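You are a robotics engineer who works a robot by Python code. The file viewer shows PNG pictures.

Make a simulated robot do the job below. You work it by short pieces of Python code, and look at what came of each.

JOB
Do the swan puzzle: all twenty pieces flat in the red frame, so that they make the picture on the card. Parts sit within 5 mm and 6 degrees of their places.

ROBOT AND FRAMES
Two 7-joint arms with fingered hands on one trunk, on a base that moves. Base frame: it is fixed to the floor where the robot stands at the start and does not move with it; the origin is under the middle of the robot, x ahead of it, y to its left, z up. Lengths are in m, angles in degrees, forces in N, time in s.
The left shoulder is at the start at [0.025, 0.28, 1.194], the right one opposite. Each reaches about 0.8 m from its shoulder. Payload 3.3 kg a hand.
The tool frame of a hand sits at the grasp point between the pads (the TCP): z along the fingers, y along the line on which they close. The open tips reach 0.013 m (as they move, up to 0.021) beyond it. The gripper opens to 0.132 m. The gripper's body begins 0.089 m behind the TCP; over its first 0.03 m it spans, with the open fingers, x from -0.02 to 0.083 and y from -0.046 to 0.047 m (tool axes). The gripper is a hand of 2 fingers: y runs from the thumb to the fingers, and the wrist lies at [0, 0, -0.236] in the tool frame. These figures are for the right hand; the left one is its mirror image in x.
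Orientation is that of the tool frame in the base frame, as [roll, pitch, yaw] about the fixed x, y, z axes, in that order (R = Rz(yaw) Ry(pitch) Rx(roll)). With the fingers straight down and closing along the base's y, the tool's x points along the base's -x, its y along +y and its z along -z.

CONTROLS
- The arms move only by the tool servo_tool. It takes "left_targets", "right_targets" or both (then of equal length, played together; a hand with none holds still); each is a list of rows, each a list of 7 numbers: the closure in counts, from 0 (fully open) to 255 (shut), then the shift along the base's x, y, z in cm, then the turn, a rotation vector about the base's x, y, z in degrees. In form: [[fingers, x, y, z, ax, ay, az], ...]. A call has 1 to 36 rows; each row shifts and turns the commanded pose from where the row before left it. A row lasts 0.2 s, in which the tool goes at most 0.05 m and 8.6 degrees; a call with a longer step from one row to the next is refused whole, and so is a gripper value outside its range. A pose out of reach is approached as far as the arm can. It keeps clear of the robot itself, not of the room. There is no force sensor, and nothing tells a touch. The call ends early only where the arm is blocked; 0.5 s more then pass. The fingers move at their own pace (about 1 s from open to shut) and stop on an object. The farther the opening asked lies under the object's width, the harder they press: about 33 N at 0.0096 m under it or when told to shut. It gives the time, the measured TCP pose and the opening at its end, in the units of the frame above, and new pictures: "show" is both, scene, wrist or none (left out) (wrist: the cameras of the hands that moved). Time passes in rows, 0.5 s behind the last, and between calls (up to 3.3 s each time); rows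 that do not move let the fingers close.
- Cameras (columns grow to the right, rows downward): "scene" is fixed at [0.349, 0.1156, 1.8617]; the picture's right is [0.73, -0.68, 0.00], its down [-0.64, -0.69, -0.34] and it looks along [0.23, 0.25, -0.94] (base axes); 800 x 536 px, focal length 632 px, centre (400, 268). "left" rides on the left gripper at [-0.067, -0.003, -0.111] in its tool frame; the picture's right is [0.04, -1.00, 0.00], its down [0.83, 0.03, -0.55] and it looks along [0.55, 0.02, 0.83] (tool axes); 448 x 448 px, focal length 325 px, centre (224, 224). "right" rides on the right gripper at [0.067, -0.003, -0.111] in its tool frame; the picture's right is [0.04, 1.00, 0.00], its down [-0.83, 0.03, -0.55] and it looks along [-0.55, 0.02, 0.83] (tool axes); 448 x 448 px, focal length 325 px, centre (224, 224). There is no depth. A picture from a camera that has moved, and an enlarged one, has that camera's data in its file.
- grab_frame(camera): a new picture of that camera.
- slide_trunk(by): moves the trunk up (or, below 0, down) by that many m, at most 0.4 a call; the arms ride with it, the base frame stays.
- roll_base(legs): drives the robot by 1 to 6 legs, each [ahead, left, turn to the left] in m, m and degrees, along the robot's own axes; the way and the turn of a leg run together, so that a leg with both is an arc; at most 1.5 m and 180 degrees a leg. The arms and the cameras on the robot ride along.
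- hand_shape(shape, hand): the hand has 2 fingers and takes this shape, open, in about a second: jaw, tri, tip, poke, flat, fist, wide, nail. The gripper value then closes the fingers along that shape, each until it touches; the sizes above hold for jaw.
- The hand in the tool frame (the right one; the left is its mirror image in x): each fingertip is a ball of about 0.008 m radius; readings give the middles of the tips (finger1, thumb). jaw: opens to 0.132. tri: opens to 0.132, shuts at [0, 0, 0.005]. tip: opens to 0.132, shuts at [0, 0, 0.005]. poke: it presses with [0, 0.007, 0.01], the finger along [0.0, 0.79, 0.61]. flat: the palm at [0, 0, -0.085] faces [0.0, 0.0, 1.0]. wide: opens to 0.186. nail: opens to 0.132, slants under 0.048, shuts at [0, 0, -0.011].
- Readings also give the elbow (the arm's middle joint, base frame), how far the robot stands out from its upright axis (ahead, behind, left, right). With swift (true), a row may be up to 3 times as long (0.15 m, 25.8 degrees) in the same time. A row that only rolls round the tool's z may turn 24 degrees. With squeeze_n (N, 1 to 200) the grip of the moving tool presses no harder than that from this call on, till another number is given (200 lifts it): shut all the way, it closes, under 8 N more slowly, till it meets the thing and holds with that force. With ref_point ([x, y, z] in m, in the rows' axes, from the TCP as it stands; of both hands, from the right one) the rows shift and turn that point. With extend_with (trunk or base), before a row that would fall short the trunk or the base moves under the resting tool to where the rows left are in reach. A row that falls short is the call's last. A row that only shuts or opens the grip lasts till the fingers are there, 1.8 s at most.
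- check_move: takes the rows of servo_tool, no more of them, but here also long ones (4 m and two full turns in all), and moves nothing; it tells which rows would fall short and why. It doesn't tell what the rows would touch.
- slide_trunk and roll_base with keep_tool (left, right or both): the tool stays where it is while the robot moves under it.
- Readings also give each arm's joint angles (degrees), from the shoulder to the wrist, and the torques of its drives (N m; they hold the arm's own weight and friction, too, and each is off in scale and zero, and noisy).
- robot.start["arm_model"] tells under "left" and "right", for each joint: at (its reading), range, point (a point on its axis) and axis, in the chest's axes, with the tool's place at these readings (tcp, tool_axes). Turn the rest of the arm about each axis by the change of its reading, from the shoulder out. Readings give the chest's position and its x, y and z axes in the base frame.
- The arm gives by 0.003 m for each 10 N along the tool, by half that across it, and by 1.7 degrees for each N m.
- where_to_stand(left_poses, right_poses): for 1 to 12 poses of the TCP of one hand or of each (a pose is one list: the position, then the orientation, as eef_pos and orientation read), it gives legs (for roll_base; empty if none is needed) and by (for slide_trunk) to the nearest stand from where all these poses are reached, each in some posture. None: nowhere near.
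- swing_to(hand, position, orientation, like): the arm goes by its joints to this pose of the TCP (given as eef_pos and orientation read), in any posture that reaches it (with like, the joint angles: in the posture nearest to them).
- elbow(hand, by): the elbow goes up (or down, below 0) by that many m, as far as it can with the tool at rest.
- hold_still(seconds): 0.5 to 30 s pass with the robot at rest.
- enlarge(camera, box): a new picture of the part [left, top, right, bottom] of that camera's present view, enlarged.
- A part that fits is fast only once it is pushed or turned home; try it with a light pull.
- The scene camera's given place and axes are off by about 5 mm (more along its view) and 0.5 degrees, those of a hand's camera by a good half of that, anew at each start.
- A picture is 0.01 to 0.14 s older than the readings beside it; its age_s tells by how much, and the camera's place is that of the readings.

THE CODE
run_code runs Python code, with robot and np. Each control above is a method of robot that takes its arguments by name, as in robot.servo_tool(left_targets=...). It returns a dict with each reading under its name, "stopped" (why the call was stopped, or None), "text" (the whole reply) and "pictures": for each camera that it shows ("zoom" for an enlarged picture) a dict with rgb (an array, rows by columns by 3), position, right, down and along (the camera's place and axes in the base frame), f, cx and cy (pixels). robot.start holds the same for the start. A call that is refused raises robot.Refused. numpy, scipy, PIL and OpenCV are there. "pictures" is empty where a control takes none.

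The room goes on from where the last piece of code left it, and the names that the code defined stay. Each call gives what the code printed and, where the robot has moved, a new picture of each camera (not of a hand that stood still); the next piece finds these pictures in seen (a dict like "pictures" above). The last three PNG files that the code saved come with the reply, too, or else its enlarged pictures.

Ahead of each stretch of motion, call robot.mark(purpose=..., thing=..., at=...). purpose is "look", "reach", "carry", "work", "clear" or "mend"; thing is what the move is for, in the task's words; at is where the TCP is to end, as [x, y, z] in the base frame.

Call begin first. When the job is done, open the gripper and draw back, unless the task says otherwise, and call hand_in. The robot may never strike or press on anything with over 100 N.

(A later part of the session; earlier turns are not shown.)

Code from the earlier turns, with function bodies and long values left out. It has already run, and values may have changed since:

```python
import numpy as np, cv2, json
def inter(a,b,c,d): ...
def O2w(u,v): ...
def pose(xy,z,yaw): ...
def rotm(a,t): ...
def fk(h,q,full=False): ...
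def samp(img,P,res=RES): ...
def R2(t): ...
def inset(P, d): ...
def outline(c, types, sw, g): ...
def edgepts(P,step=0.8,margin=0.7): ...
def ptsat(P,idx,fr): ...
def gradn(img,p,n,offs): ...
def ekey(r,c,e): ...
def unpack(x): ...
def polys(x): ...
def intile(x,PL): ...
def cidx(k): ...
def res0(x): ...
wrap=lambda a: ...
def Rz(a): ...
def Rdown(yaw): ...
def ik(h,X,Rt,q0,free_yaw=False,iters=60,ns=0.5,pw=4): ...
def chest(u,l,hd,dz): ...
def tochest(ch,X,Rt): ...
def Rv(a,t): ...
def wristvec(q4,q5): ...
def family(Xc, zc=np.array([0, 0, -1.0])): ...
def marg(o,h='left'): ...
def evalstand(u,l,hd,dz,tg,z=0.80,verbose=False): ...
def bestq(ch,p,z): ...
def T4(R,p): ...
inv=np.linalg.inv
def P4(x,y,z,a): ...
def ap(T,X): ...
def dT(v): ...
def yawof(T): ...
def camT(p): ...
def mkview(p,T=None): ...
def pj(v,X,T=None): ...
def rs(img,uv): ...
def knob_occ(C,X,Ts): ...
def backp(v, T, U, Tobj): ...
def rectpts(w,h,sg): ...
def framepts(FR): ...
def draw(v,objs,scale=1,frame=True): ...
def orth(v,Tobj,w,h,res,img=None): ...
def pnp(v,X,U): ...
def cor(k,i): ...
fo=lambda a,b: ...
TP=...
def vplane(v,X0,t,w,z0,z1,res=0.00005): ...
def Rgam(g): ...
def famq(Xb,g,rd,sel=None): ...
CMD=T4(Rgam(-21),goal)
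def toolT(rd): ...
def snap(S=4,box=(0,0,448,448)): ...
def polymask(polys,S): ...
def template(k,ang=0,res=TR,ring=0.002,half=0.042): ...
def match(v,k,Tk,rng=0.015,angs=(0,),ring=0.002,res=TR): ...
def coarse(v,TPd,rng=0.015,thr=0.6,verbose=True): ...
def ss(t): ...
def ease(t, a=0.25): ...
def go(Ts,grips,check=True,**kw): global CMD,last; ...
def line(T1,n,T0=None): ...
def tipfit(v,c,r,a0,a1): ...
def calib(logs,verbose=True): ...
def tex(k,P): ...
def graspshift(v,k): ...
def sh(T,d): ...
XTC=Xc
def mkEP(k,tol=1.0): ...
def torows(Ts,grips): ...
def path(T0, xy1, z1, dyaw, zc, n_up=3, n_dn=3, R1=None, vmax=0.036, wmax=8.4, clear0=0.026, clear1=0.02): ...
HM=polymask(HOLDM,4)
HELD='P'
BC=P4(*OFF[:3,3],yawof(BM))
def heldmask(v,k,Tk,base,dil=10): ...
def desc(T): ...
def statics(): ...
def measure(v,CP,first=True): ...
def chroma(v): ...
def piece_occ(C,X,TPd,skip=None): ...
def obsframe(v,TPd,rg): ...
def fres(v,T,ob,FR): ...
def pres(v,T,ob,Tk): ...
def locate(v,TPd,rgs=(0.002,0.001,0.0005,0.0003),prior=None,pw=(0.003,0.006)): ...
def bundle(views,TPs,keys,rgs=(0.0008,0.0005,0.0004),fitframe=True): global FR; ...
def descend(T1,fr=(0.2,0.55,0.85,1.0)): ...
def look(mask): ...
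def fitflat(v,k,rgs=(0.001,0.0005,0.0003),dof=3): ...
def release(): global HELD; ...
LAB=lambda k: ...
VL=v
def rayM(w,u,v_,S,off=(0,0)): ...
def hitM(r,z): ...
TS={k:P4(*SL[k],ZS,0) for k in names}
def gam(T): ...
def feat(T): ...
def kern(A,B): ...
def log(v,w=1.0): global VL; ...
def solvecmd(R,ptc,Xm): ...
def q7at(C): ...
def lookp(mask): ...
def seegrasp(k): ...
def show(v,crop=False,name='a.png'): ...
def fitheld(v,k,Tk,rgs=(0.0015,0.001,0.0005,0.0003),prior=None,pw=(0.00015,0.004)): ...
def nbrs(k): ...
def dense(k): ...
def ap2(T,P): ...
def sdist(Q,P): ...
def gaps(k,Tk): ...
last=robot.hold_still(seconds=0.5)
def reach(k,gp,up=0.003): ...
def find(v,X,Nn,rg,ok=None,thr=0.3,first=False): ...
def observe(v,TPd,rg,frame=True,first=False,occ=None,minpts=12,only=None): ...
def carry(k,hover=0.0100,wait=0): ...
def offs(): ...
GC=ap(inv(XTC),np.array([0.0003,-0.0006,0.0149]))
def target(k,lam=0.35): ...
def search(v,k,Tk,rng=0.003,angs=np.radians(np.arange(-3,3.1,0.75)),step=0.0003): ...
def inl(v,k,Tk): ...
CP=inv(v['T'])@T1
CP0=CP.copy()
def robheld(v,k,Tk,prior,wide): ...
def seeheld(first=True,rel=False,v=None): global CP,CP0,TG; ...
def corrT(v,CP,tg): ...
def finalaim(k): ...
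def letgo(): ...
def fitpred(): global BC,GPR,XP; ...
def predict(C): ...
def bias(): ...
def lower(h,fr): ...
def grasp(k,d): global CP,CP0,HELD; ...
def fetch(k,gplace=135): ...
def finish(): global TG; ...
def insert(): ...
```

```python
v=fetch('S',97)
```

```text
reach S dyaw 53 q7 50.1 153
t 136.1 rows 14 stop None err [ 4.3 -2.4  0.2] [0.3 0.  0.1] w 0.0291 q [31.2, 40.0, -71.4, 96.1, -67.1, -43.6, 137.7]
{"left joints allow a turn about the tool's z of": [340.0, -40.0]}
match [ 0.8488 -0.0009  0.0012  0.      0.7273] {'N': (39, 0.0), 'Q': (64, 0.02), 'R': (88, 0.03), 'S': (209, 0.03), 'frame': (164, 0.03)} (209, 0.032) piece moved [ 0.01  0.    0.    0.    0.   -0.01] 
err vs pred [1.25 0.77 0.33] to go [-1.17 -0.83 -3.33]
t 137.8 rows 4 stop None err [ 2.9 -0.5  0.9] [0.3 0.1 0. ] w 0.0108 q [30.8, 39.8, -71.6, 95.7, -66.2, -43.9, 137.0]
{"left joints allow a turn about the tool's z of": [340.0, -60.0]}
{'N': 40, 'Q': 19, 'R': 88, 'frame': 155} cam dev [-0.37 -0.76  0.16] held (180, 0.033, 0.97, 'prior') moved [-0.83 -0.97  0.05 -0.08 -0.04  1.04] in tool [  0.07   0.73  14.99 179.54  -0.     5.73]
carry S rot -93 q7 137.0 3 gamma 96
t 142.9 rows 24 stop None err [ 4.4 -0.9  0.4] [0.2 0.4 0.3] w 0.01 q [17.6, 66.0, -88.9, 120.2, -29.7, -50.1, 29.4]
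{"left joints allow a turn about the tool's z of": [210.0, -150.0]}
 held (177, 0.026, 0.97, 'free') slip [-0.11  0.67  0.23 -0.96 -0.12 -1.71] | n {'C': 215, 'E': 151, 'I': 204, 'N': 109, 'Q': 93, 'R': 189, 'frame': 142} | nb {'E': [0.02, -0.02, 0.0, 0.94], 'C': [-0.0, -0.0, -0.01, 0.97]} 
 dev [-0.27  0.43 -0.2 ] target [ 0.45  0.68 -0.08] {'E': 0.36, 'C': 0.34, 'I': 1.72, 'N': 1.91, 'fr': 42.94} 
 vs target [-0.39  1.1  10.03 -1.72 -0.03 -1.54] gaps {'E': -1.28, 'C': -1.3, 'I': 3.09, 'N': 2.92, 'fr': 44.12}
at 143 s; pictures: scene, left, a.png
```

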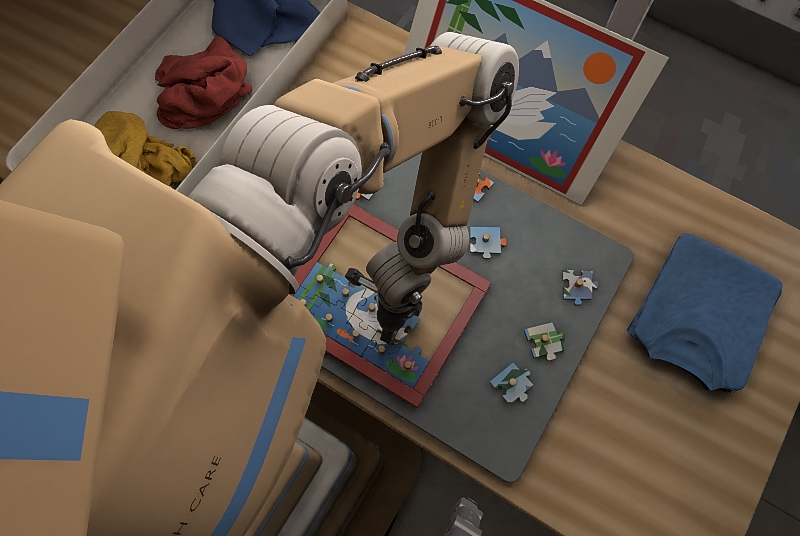

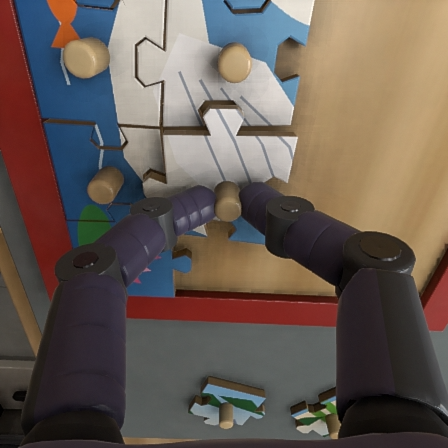

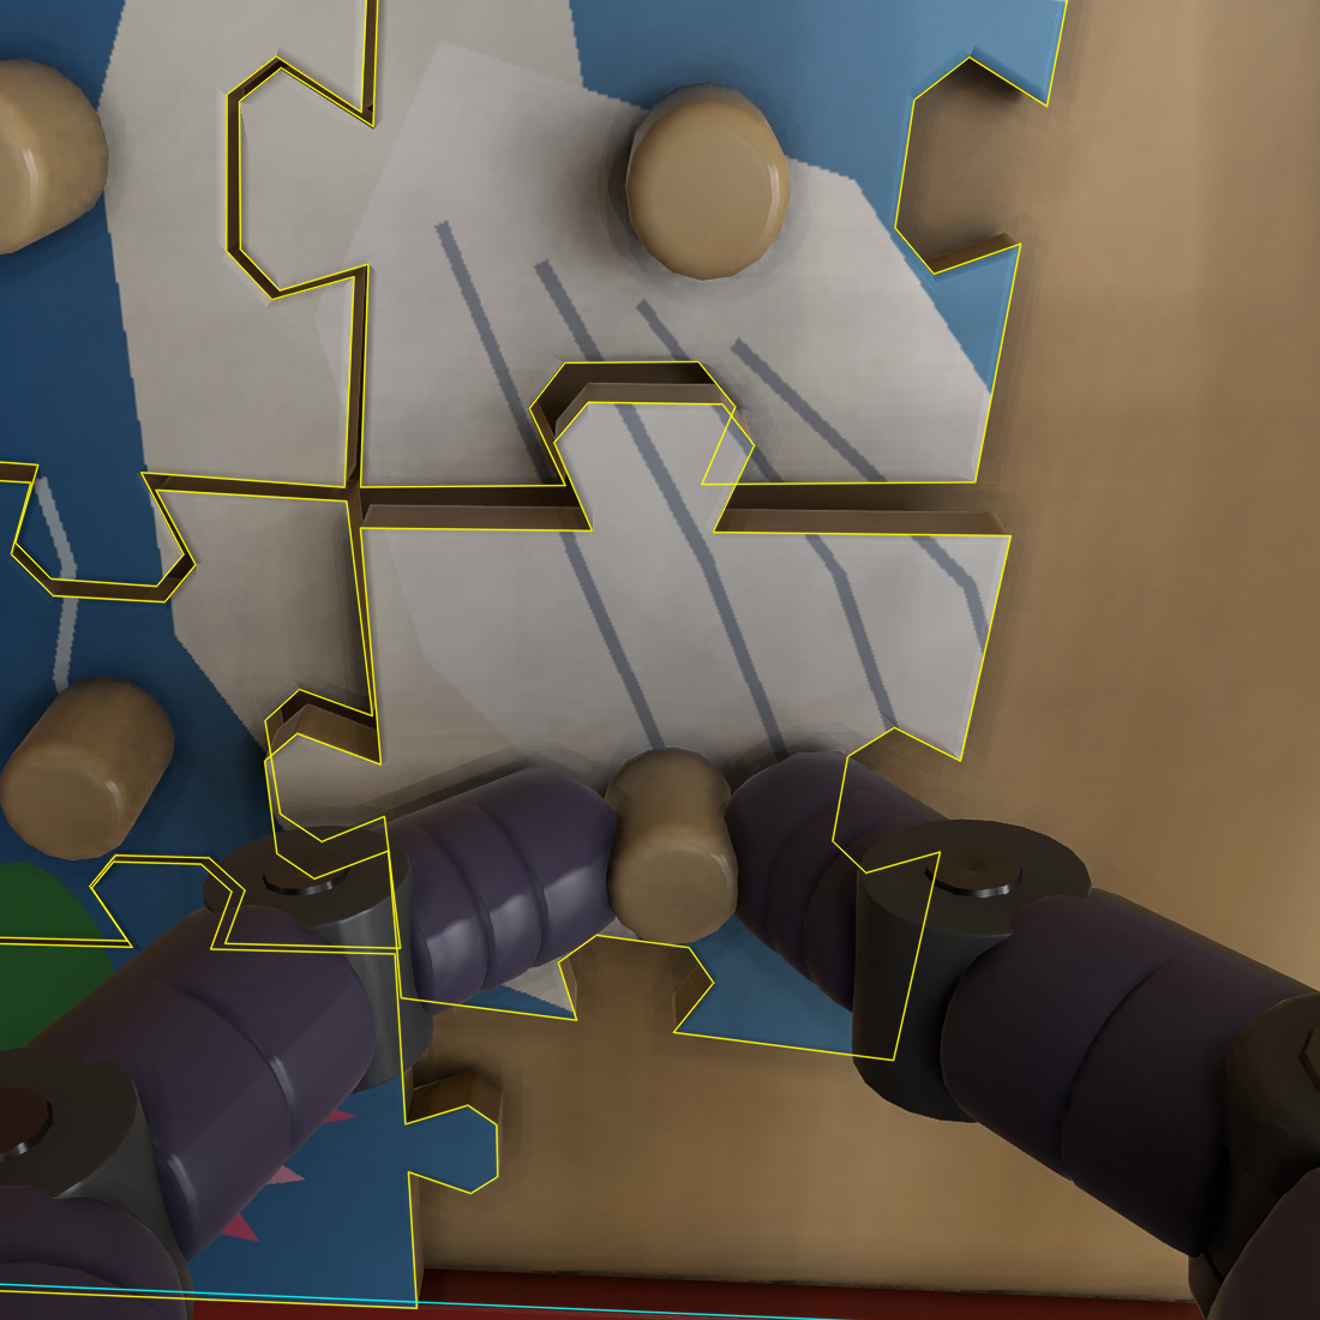

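```python
v=insert();v=letgo();v=fetch('A')
```

```text
lower [-1.37 -0.8  -1.64] bias [-0.  0. -0.]
t 143.6 rows 2 stop None err [ 3.4 -1.3 -0.2] [-0.1  0.1  0.3] w 0.01 q [17.9, 64.0, -88.6, 120.1, -33.1, -53.4, 34.1]
{"left joints allow a turn about the tool's z of": [220.0, -150.0]}
 held (177, 0.002, 0.97, 'prior') slip [-0.01  0.01  0.    0.01  0.   -0.03] | n {'C': 218, 'E': 151, 'I': 193, 'N': 110, 'Q': 113, 'R': 191, 'frame': 146} | nb {'E': [-0.0, -0.02, -0.02, 0.96], 'C': [-0.01, -0.0, 0.02, 0.96]} 
 dev [0.05 0.07 0.18] target [ 0.45  0.68 -0.09] {'E': 0.35, 'C': 0.33, 'I': 1.73, 'N': 1.91, 'fr': 42.94} 
 vs target [ 0.04  0.07  8.58  0.22 -0.1   0.  ] gaps {'E': 0.37, 'C': 0.38, 'I': 1.81, 'N': 1.95, 'fr': 43.02}
lower [-0.09  0.02 -4.53] bias [-0.01 -0.   -0.06]
t 144.4 rows 3 stop None err [ 2.2 -0.8  0. ] [-0.   0.   0.3] w 0.01 q [17.5, 63.2, -88.7, 118.9, -32.2, -53.3, 33.3]
{"left joints allow a turn about the tool's z of": [220.0, -150.0]}
 held (177, 0.029, 0.98, 'prior') slip [ 0.    0.01 -0.02 -0.   -0.02 -0.01] | n {'C': 161, 'E': 142, 'I': 198, 'N': 111, 'Q': 78, 'R': 189, 'frame': 111} | nb {'E': [0.0, -0.01, 0.0, 0.99], 'C': [0.04, -0.01, -0.05, 0.97]} 
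 dev [-0.42 -0.67 -0.58] target [ 0.46  0.66 -0.08] {'E': 0.36, 'C': 0.35, 'I': 1.72, 'N': 1.89, 'fr': 42.92} 
 vs target [-0.42 -0.66  3.46  0.29 -0.09 -0.03] gaps {'E': 0.13, 'C': -0.03, 'I': 0.94, 'N': 1.65, 'fr': 42.27}
final aim [ 0.43  0.27 -0.03]
lower [-0.06 -0.2  -3.63] bias [0.21 0.36 0.27]
t 145.1 rows 3 stop None err [ 3.1 -0.6  1.1] [-0.1 -0.   0.3] w 0.01 q [17.4, 62.8, -88.8, 118.1, -31.5, -53.0, 32.6]
{"left joints allow a turn about the tool's z of": [220.0, -150.0]}
 held (170, 0.03, 0.93, 'prior') slip [-0.01  0.01 -0.04 -0.02  0.03 -0.09] | n {'C': 119, 'E': 141, 'I': 189, 'N': 111, 'Q': 66, 'R': 176, 'frame': 122} | nb {'E': [-0.0, -0.02, -0.07, 0.99], 'C': [0.23, -0.21, -0.51, 0.94]} 
 dev [ 0.54 -0.23  0.37] target [0.42 0.38 0.07] {'E': 0.47, 'C': 0.44, 'I': 1.5, 'N': 1.68, 'fr': 42.64} 
 vs target [ 0.32 -0.7   0.16  0.27 -0.06 -0.27] gaps {'E': 0.14, 'C': -0.17, 'I': 1.38, 'N': 0.91, 'fr': 41.95}
t 147.1 rows 5 stop None err [ 2.9 -0.5  0.8] [-0.1  0.1  0.2] w 0.0281 q [19.5, 65.9, -86.9, 125.6, -40.9, -55.0, 40.9]
{"left joints allow a turn about the tool's z of": [220.0, -130.0]}
released S {'C': 228, 'E': 224, 'G': 12, 'I': 192, 'N': 115, 'Q': 158, 'R': 198, 'frame': 196} (235, 0.03) 0.92 
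 shift [-0.    0.09  0.17] 6dof vs slot [ 0.8  -0.21 -0.19  0.1  -0.22 -0.01] {'E': 0.26, 'C': -0.17, 'I': 1.44, 'N': 0.92, 'fr': 42.03} nb {'I': [0.02, 0.02, -0.01, 0.95], 'E': [-0.02, -0.02, -0.07, 0.97], 'N': [-0.0, 0.07, -0.03, 0.88], 'C': [0.01, -0.02, -0.01, 0.95]}
{'I': [-0.33, 0.39, -0.76], 'E': [0.54, 0.12, -0.11], 'N': [0.69, -0.3, 0.07], 'L': [-0.44, -0.37, 0.09], 'G': [-0.89, 0.22, 0.21], 'C': [0.09, 0.5, -0.46], 'S': [0.74, -0.23, -0.03]}
reach A dyaw -65 q7 40.9 -41
t 151.9 rows 19 stop None err [ 2.4 -1.3 -0.5] [0.1 0.1 0. ] w 0.0281 q [-34.1, 58.3, -114.9, 46.3, 53.6, -2.0, -38.6]
{"left joints allow a turn about the tool's z of": [150.0, -250.0]}
match [ 0.7943 -0.0006  0.0003  0.      0.6862] {'A': (193, 0.03), 'B': (61, 0.03), 'F': (101, 0.03), 'K': (106, 0.03), 'frame': (66, 0.04)} (193, 0.031) piece moved [ 0.01  0.03  0.    0.    0.   -0.01] 
err vs pred [-0.39 -0.19  0.05] to go [ 0.48  0.22 -3.05]
t 153.4 rows 4 stop None err [ 3.  -0.4  0.6] [0.1 0.1 0. ] w 0.008 q [-34.1, 57.9, -114.6, 45.3, 53.2, -1.6, -38.2]
{"left joints allow a turn about the tool's z of": [150.0, -250.0]}
{'B': 70, 'F': 80, 'K': 118, 'M': 12, 'frame': 58} cam dev [0.38 0.47 0.35] held (179, 0.034, 0.93, 'prior') moved [ 0.48 -0.47 -0.02 -0.1  -0.01  0.06] in tool [   0.51    0.66   15.27 -179.93   -0.19   44.9 ]
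carry A rot 103 q7 -38.2 72 gamma 135
t 158.9 rows 23 stop None err [ 2.5 -1.3 -0.4] [-0.   0.1  0.3] w 0.0079 q [23.8, 61.9, -83.1, 115.6, -45.0, -45.7, 77.2]
{"left joints allow a turn about the tool's z of": [260.0, -100.0]}
 held (183, 0.032, 0.94, 'prior') slip [-0.4  -0.18 -0.05  0.01  0.13  0.02] | n {'C': 76, 'E': 139, 'J': 13, 'N': 214, 'Q': 205, 'R': 22, 'S': 207, 'frame': 155} | nb {'N': [0.02, -0.07, 0.01, 0.92], 'S': [0.03, 0.0, 0.05, 0.88]} 
 dev [-0.27 -0.41 -0.23] target [ 0.59 -0.18  0.05] {'N': 0.55, 'S': 0.47, 'E': 0.81, 'fr': 0.48} 
 vs target [-0.69 -0.58  9.73 -0.02  0.33  0.15] gaps {'N': -0.11, 'S': -0.41, 'E': 0.08, 'fr': 1.11}
at 159 s; pictures: scene, left, b.png, a.png
```

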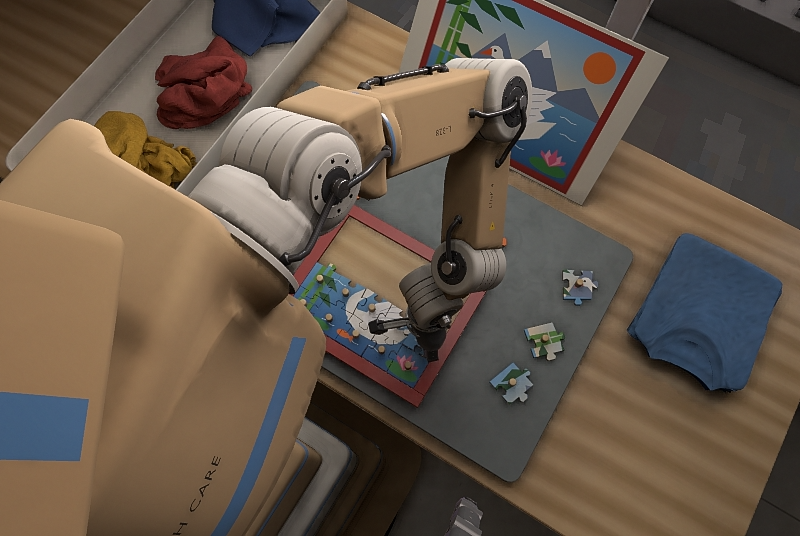

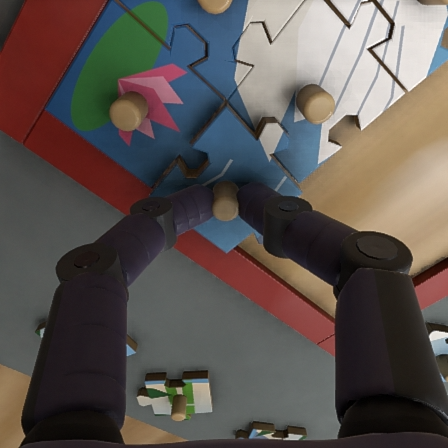

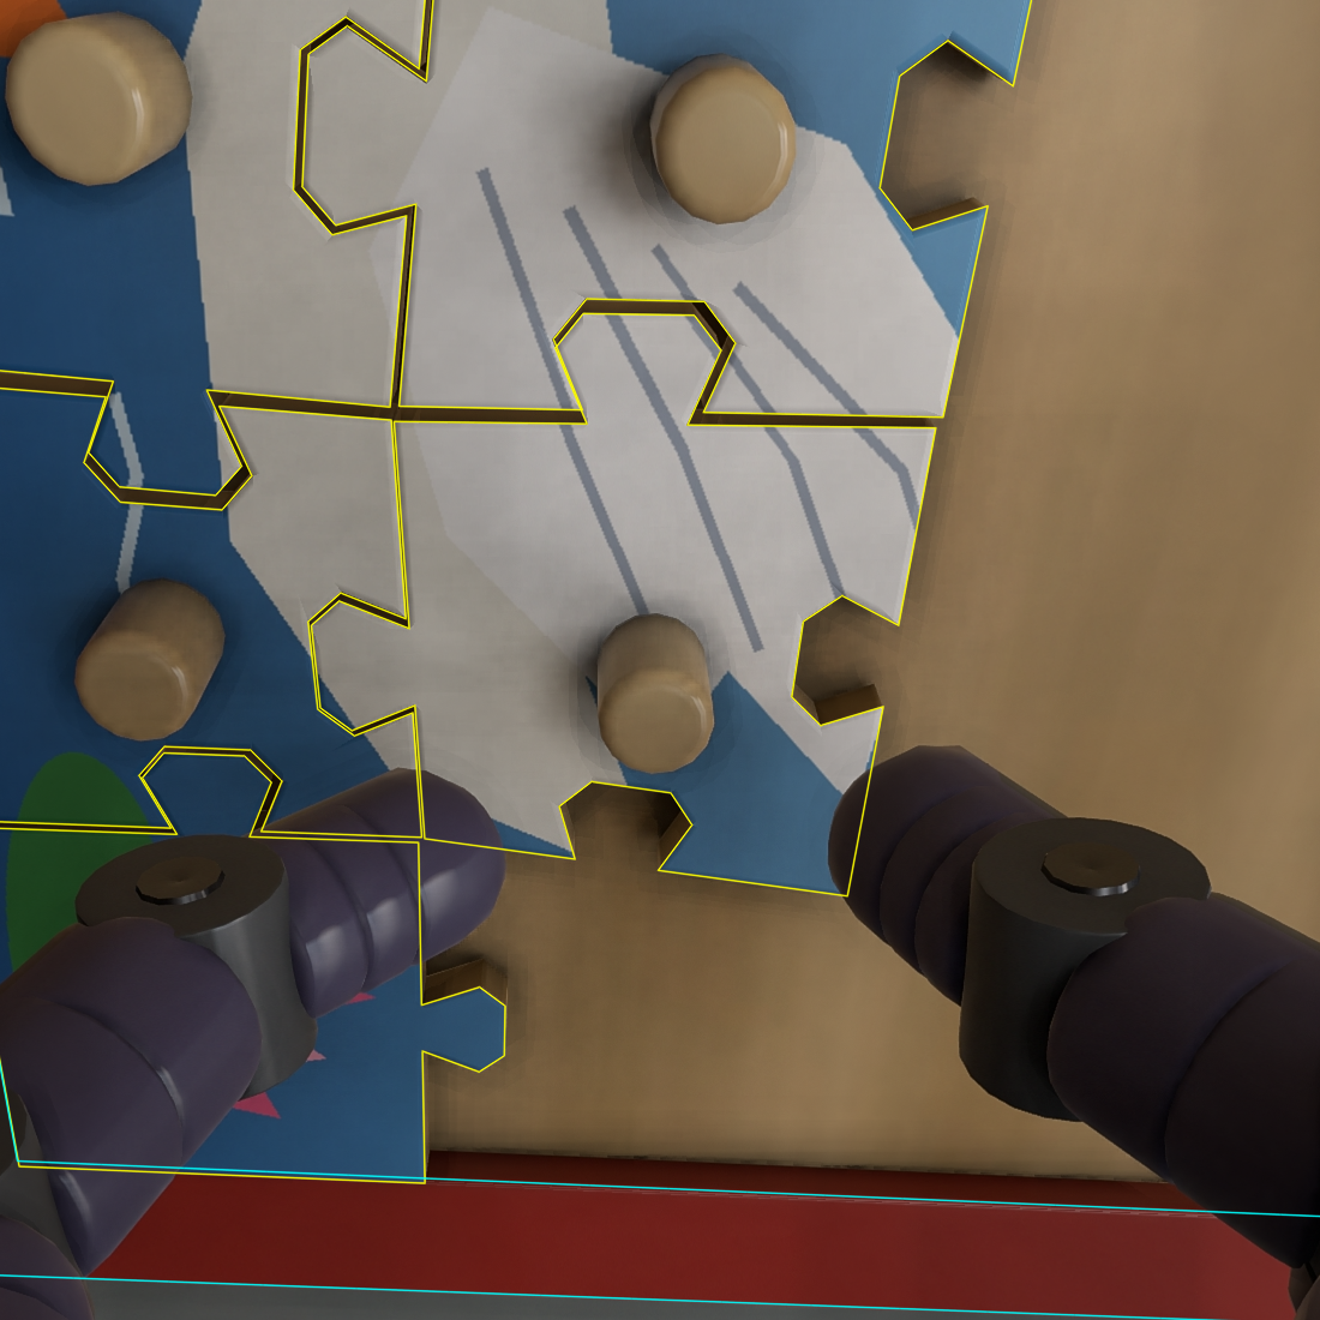

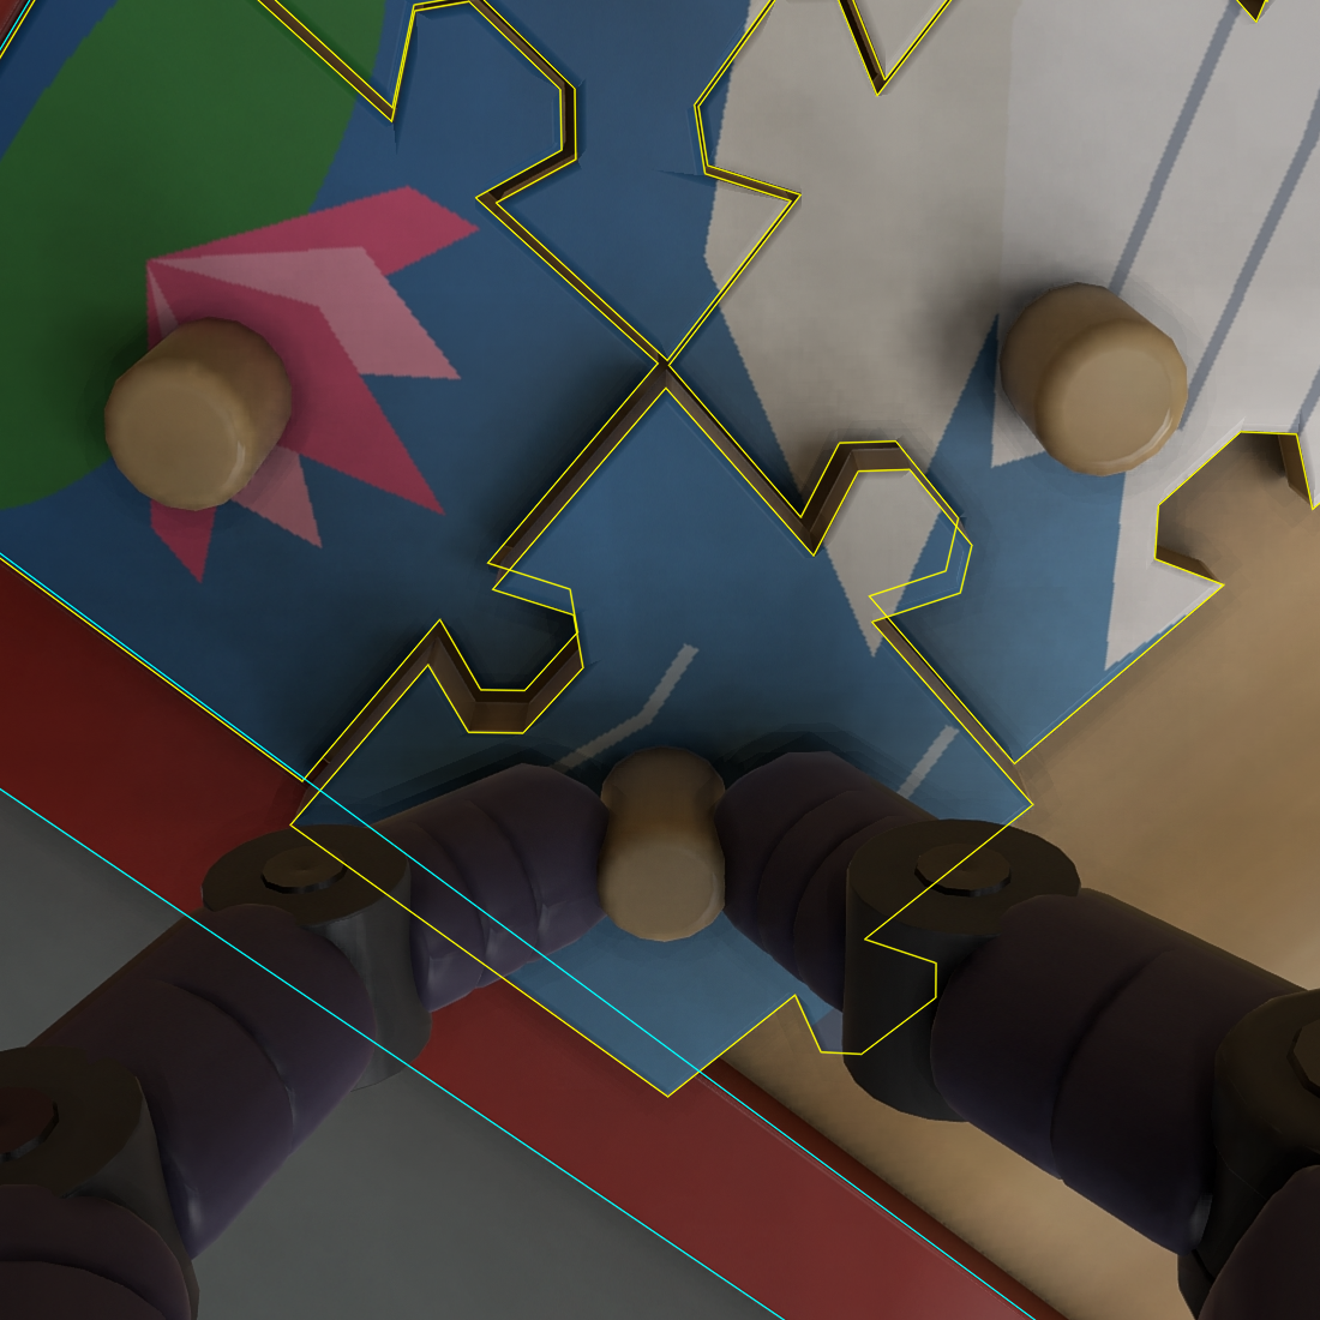

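```python
v=insert();v=letgo();v=fetch('Q')
```

```text
lower [ 0.75 -0.52 -1.33] bias [0. 0. 0.]
t 159.5 rows 2 stop None err [ 2.9 -0.  -0.2] [-0.   0.1  0.4] w 0.0079 q [23.6, 62.0, -83.1, 115.3, -44.5, -45.5, 76.7]
{"left joints allow a turn about the tool's z of": [260.0, -100.0]}
 held (183, 0.032, 0.94, 'prior') slip [-0. -0.  0. -0.  0. -0.] | n {'C': 72, 'E': 136, 'N': 272, 'Q': 203, 'R': 20, 'S': 205, 'frame': 152} | nb {'N': [0.01, 0.03, -0.02, 0.93], 'S': [0.0, -0.02, -0.01, 0.88]} 
 dev [-0.47  0.32  0.2 ] target [ 0.59 -0.18  0.05] {'N': 0.55, 'S': 0.46, 'E': 0.82, 'fr': 0.48} 
 vs target [-0.45  0.32  8.61 -0.01  0.34  0.17] gaps {'N': 0.06, 'S': -0.08, 'E': 0.73, 'fr': 0.86}
lower [-0.11 -0.38 -4.54] bias [ 0.14 -0.1  -0.06]
t 160.4 rows 3 stop None err [ 2.3 -1.1 -0.4] [-0.1  0.3  0.2] w 0.0079 q [23.4, 61.5, -83.2, 114.1, -43.7, -45.1, 75.2]
{"left joints allow a turn about the tool's z of": [260.0, -100.0]}
 held (182, 0.033, 0.93, 'prior') slip [-0.01 -0.02 -0.01 -0.03  0.01  0.03] | n {'C': 63, 'E': 136, 'N': 210, 'Q': 202, 'R': 19, 'S': 199, 'frame': 140} | nb {'N': [0.0, -0.07, -0.02, 0.83], 'S': [-0.01, 0.03, 0.11, 0.9]} 
 dev [ 0.04  0.39 -0.1 ] target [ 0.59 -0.16  0.09] {'N': 0.51, 'S': 0.47, 'E': 0.83, 'fr': 0.47} 
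 vs target [-0.09  0.46  3.96 -0.07  0.41 -0.34] gaps {'N': 0.13, 'S': -0.0, 'E': 1.14, 'fr': 0.49}
final aim [ 0.32 -0.09  0.04]
lower [-0.16  0.15 -3.87] bias [ 0.04 -0.27  0.02]
t 161.1 rows 3 stop None err [ 3.1 -0.5  0.9] [0.  0.2 0.3] w 0.0079 q [23.0, 61.1, -83.3, 113.2, -42.8, -44.9, 74.9]
{"left joints allow a turn about the tool's z of": [260.0, -100.0]}
 held (185, 0.005, 0.95, 'prior') slip [ 0.09 -0.03  0.02 -0.01 -0.09 -0.01] | n {'C': 64, 'E': 136, 'N': 204, 'Q': 204, 'R': 13, 'S': 204, 'frame': 140} | nb {'N': [0.01, -0.0, 0.04, 0.94], 'S': [-0.02, 0.0, -0.02, 0.89]} 
 dev [-0.17 -0.6   0.27] target [ 0.58 -0.17  0.09] {'N': 0.51, 'S': 0.49, 'E': 0.82, 'fr': 0.48} 
 vs target [-0.35 -0.28  0.37 -0.18  0.38  0.16] gaps {'N': 0.34, 'S': 0.01, 'E': 0.44, 'fr': 0.76}
t 163.3 rows 5 stop None err [ 2.9 -1.   0.5] [-0.1  0.2  0.3] w 0.0289 q [25.5, 64.1, -81.5, 120.8, -51.2, -45.8, 82.8]
{"left joints allow a turn about the tool's z of": [260.0, -90.0]}
released A {'C': 93, 'E': 136, 'J': 178, 'N': 291, 'Q': 204, 'R': 79, 'S': 246, 'frame': 193} (270, 0.022) 0.92 
 shift [-0.06  0.31 -0.05] 6dof vs slot [ 0.14 -0.17  0.13 -0.08  0.1   0.19] {'N': 0.18, 'S': 0.07, 'E': 0.5, 'fr': 0.84} nb {'E': [0.02, 0.01, 0.07, 0.92], 'N': [0.02, 0.11, 0.01, 0.85], 'S': [-0.03, 0.01, -0.03, 0.77]}
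{'E': [0.55, 0.13, -0.04], 'N': [0.74, -0.3, 0.09], 'L': [-0.44, -0.37, 0.09], 'G': [-0.89, 0.22, 0.21], 'C': [0.09, 0.5, -0.46], 'S': [0.72, -0.21, 0.07], 'A': [0.17, -0.14, 0.2]}
reach Q dyaw -45 q7 82.8 21
t 166.3 rows 13 stop None err [ 2.1 -0.2 -0.5] [0.2 0.1 0.3] w 0.0289 q [45.2, 53.4, -83.1, 71.2, -52.8, -14.3, 12.0]
{"left joints allow a turn about the tool's z of": [210.0, -360.0]}
match [ 0.8972  0.     -0.0009  0.      0.6702] {'J': (66, 0.03), 'Q': (185, 0.03), 'R': (144, 0.03)} (185, 0.031) piece moved [ 0.    0.01  0.    0.    0.   -0.02] 
err vs pred [0.55 0.77 0.14] to go [-0.53 -0.81 -3.14]
t 167.8 rows 4 stop None err [ 3.5 -0.7  0.9] [0.2 0.2 0.3] w 0.0179 q [45.0, 53.0, -83.1, 70.6, -52.4, -14.2, 11.8]
{"left joints allow a turn about the tool's z of": [210.0, -360.0]}
{'J': 90, 'R': 151} cam dev [ 0.41 -0.26  0.77] held (164, 0.01, 0.95, 'free') moved [-1.67  2.61  0.53  1.09  0.78 -1.57] in tool [   0.57   -3.9    15.14 -178.79   -0.71   46.77]
Traceback (most recent call last):
  File "code65", line 1, in <module>
    v=insert();v=letgo();v=fetch('Q')
                           ~~~~~^^^^^
  File "code60", line 15, in fetch
    v=grasp(k,d);carry(k,wait=2 if last['left_grip_width']>0.0105 else 0);v=seeheld();return v
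  File "code60", line 10, in grasp
    assert 0.005<last['left_grip_width']<0.0155 and inf[2]>0.7
           ^^^^^^^^^^^^^^^^^^^^^^^^^^^^^^^^^^^^^^^^^^^^^^^^^^^
AssertionError
at 168 s; pictures: scene, left, b.png, a.png
```

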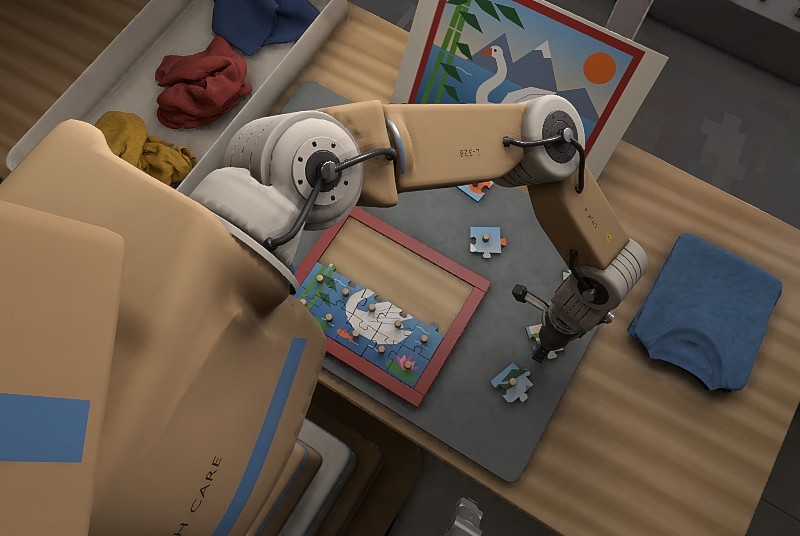

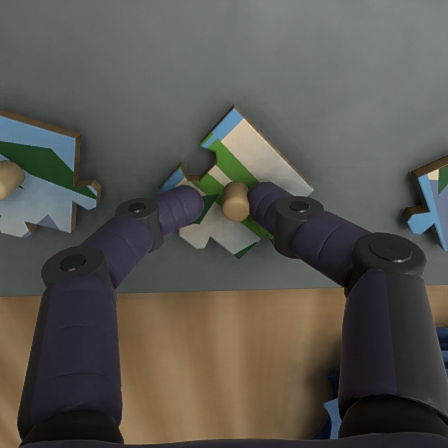

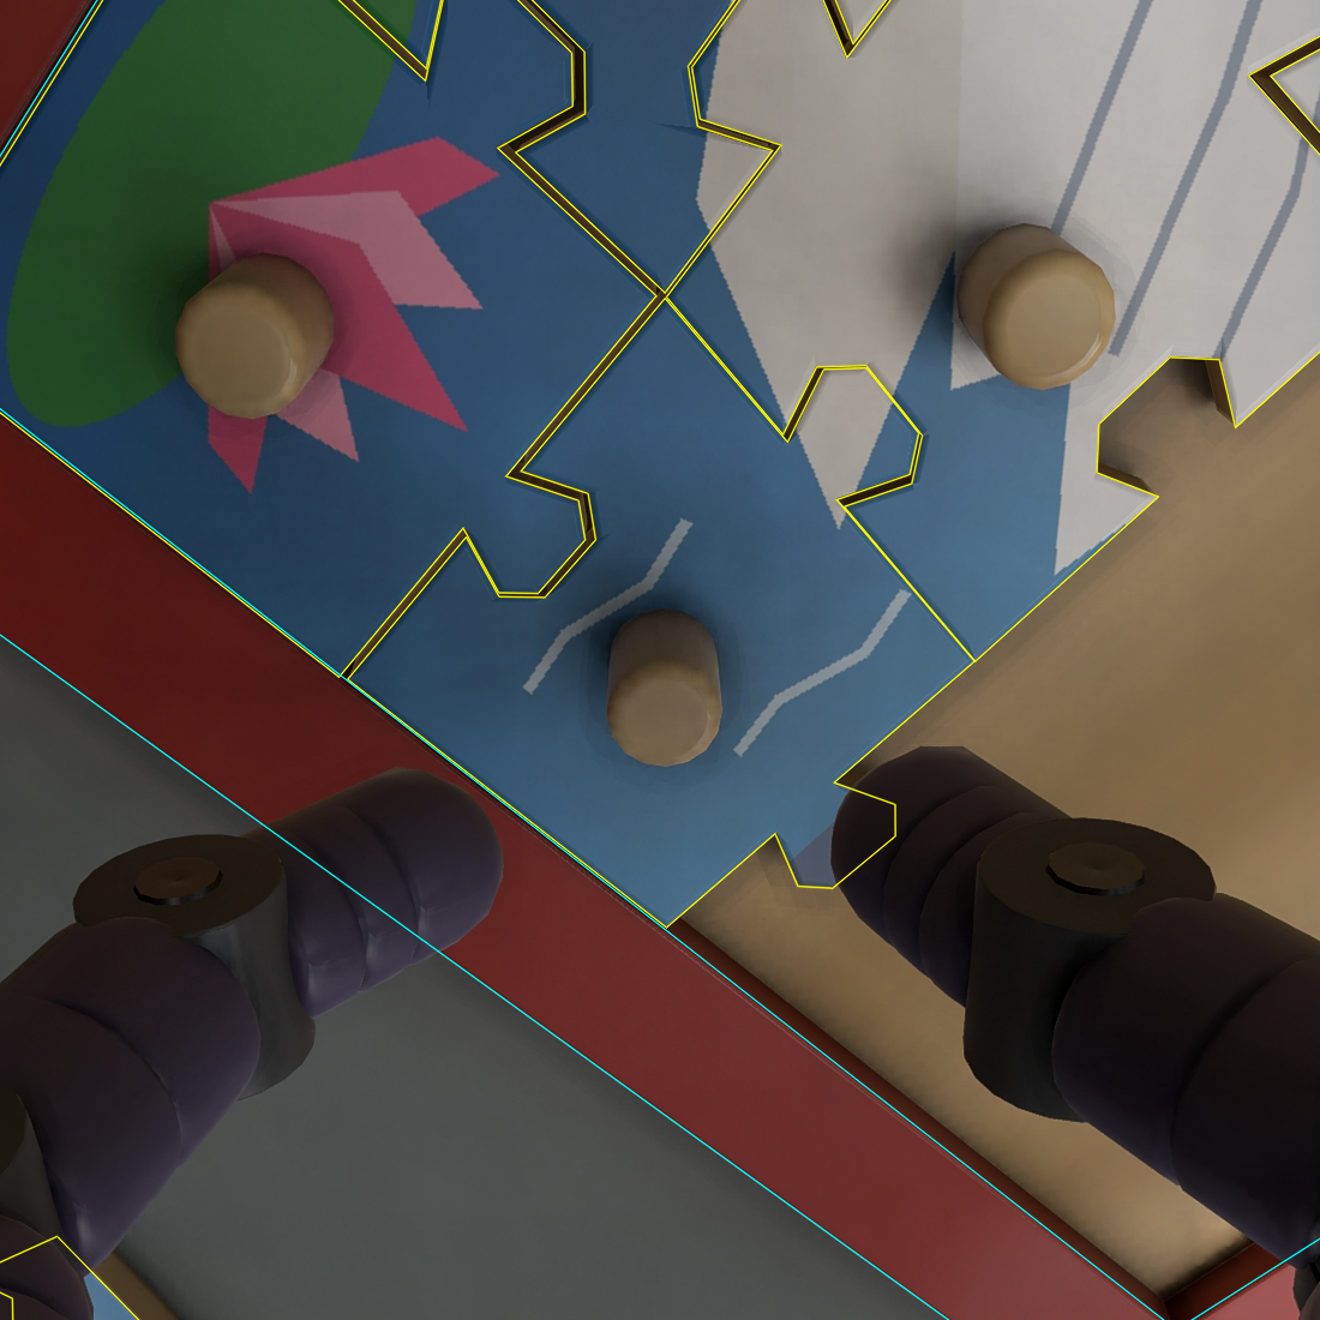

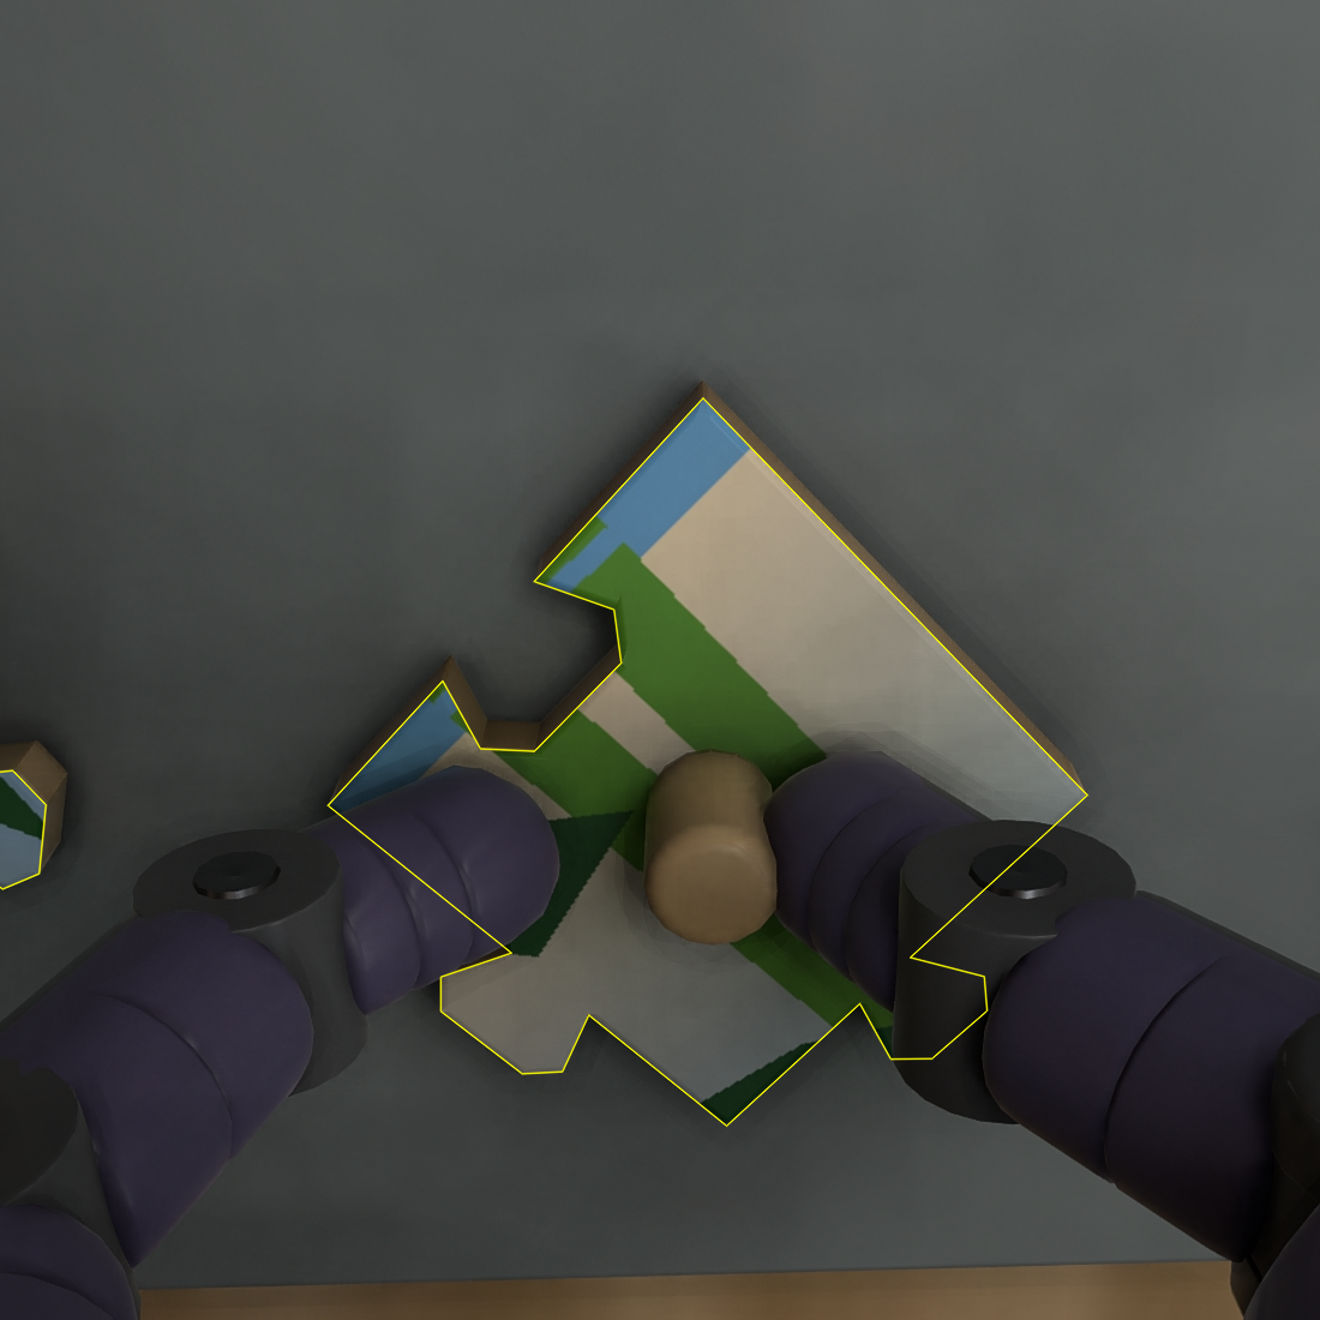

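```python
r=robot.grab_frame(camera='left')
print(r['text'][:900])
from PIL import Image
Image.fromarray(r['pictures']['left']['rgb']).resize((896,896),Image.BICUBIC).save('c.png')
```

```text
taken
at 168 s; pictures: c.png
```

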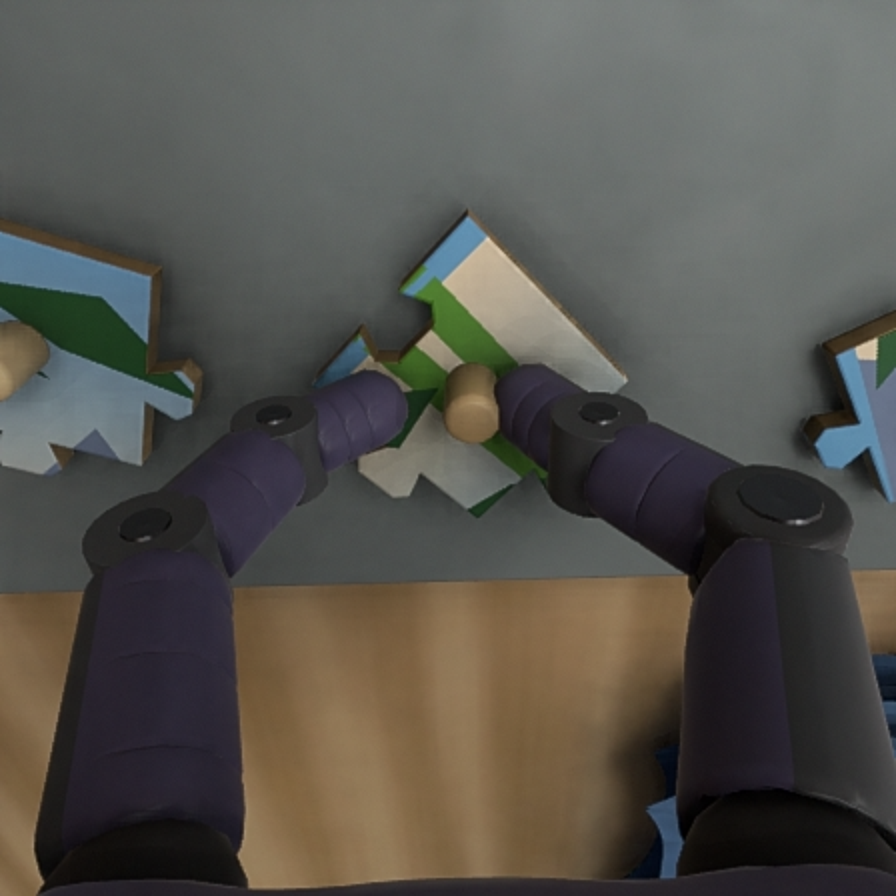

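```python
r=go([CMD.copy() for _ in range(3)],255,squeeze_n=8,show='wrist')
print(r['left_fingertips'])
```

```text
t 168.5 rows 3 stop None err [ 3.6 -0.7  1. ] [0.2 0.2 0.4] w 0.0179 q [45.0, 53.0, -83.1, 70.6, -52.4, -14.1, 11.8]
{"left joints allow a turn about the tool's z of": [210.0, -360.0]}
[[-0.0002, 0.0183, 0.0043], [0.0003, -0.0154, 0.0047]]
at 169 s; pictures: scene
```

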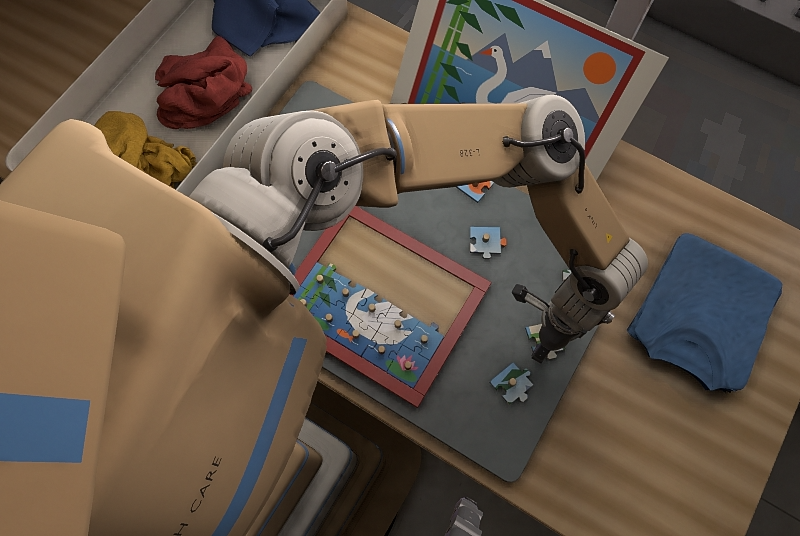

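```python
k='Q'
v=VL
Tk=v['T']@CP
print('piece',desc(inv(TP[k])@Tk))
# flat estimate of the piece's new place
Tn=TP[k].copy();Tn[:2,3]=Tk[:2,3];Tn[:3,:3]=Rz(np.degrees(yawof(Tk)));TP[k]=Tn;HELD=None
d=TP[k][:3,3]+[0,0,0.003]-ap(v['T'],GC);print('shift',(d*1000).round(2))
C=sh(CMD,BC[:3,:3]@d)
robot.mark(purpose='mend',thing=LAB(k),at=[float(a) for a in C[:3,3]])
go([CMD.copy(),C,C.copy()],200)
v,d=seegrasp(k);print(inl(v,k,TP[k]));show(v,False,'c.png')
```

```text
piece [-1.67  2.61  0.53  1.09  0.78 -1.57]
shift [0.24 3.31 2.23]
t 169.9 rows 3 stop None err [ 2.2 -1.7 -0.1] [0.2 0.1 0.3] w 0.0299 q [45.1, 53.4, -83.1, 70.8, -52.6, -14.1, 11.7]
{"left joints allow a turn about the tool's z of": [210.0, -360.0]}
match [ 0.8497  0.0006 -0.0006  0.      0.6654] {'J': (62, 0.07), 'Q': (181, 0.03), 'R': (53, 0.03)} (180, 0.033) piece moved [ 0.02 -0.01  0.    0.    0.   -0.  ] 
err vs pred [ 0.22  1.01 -0.6 ] to go [-0.14 -0.87 -2.18]
0.84
at 170 s; pictures: scene, left, c.png
```

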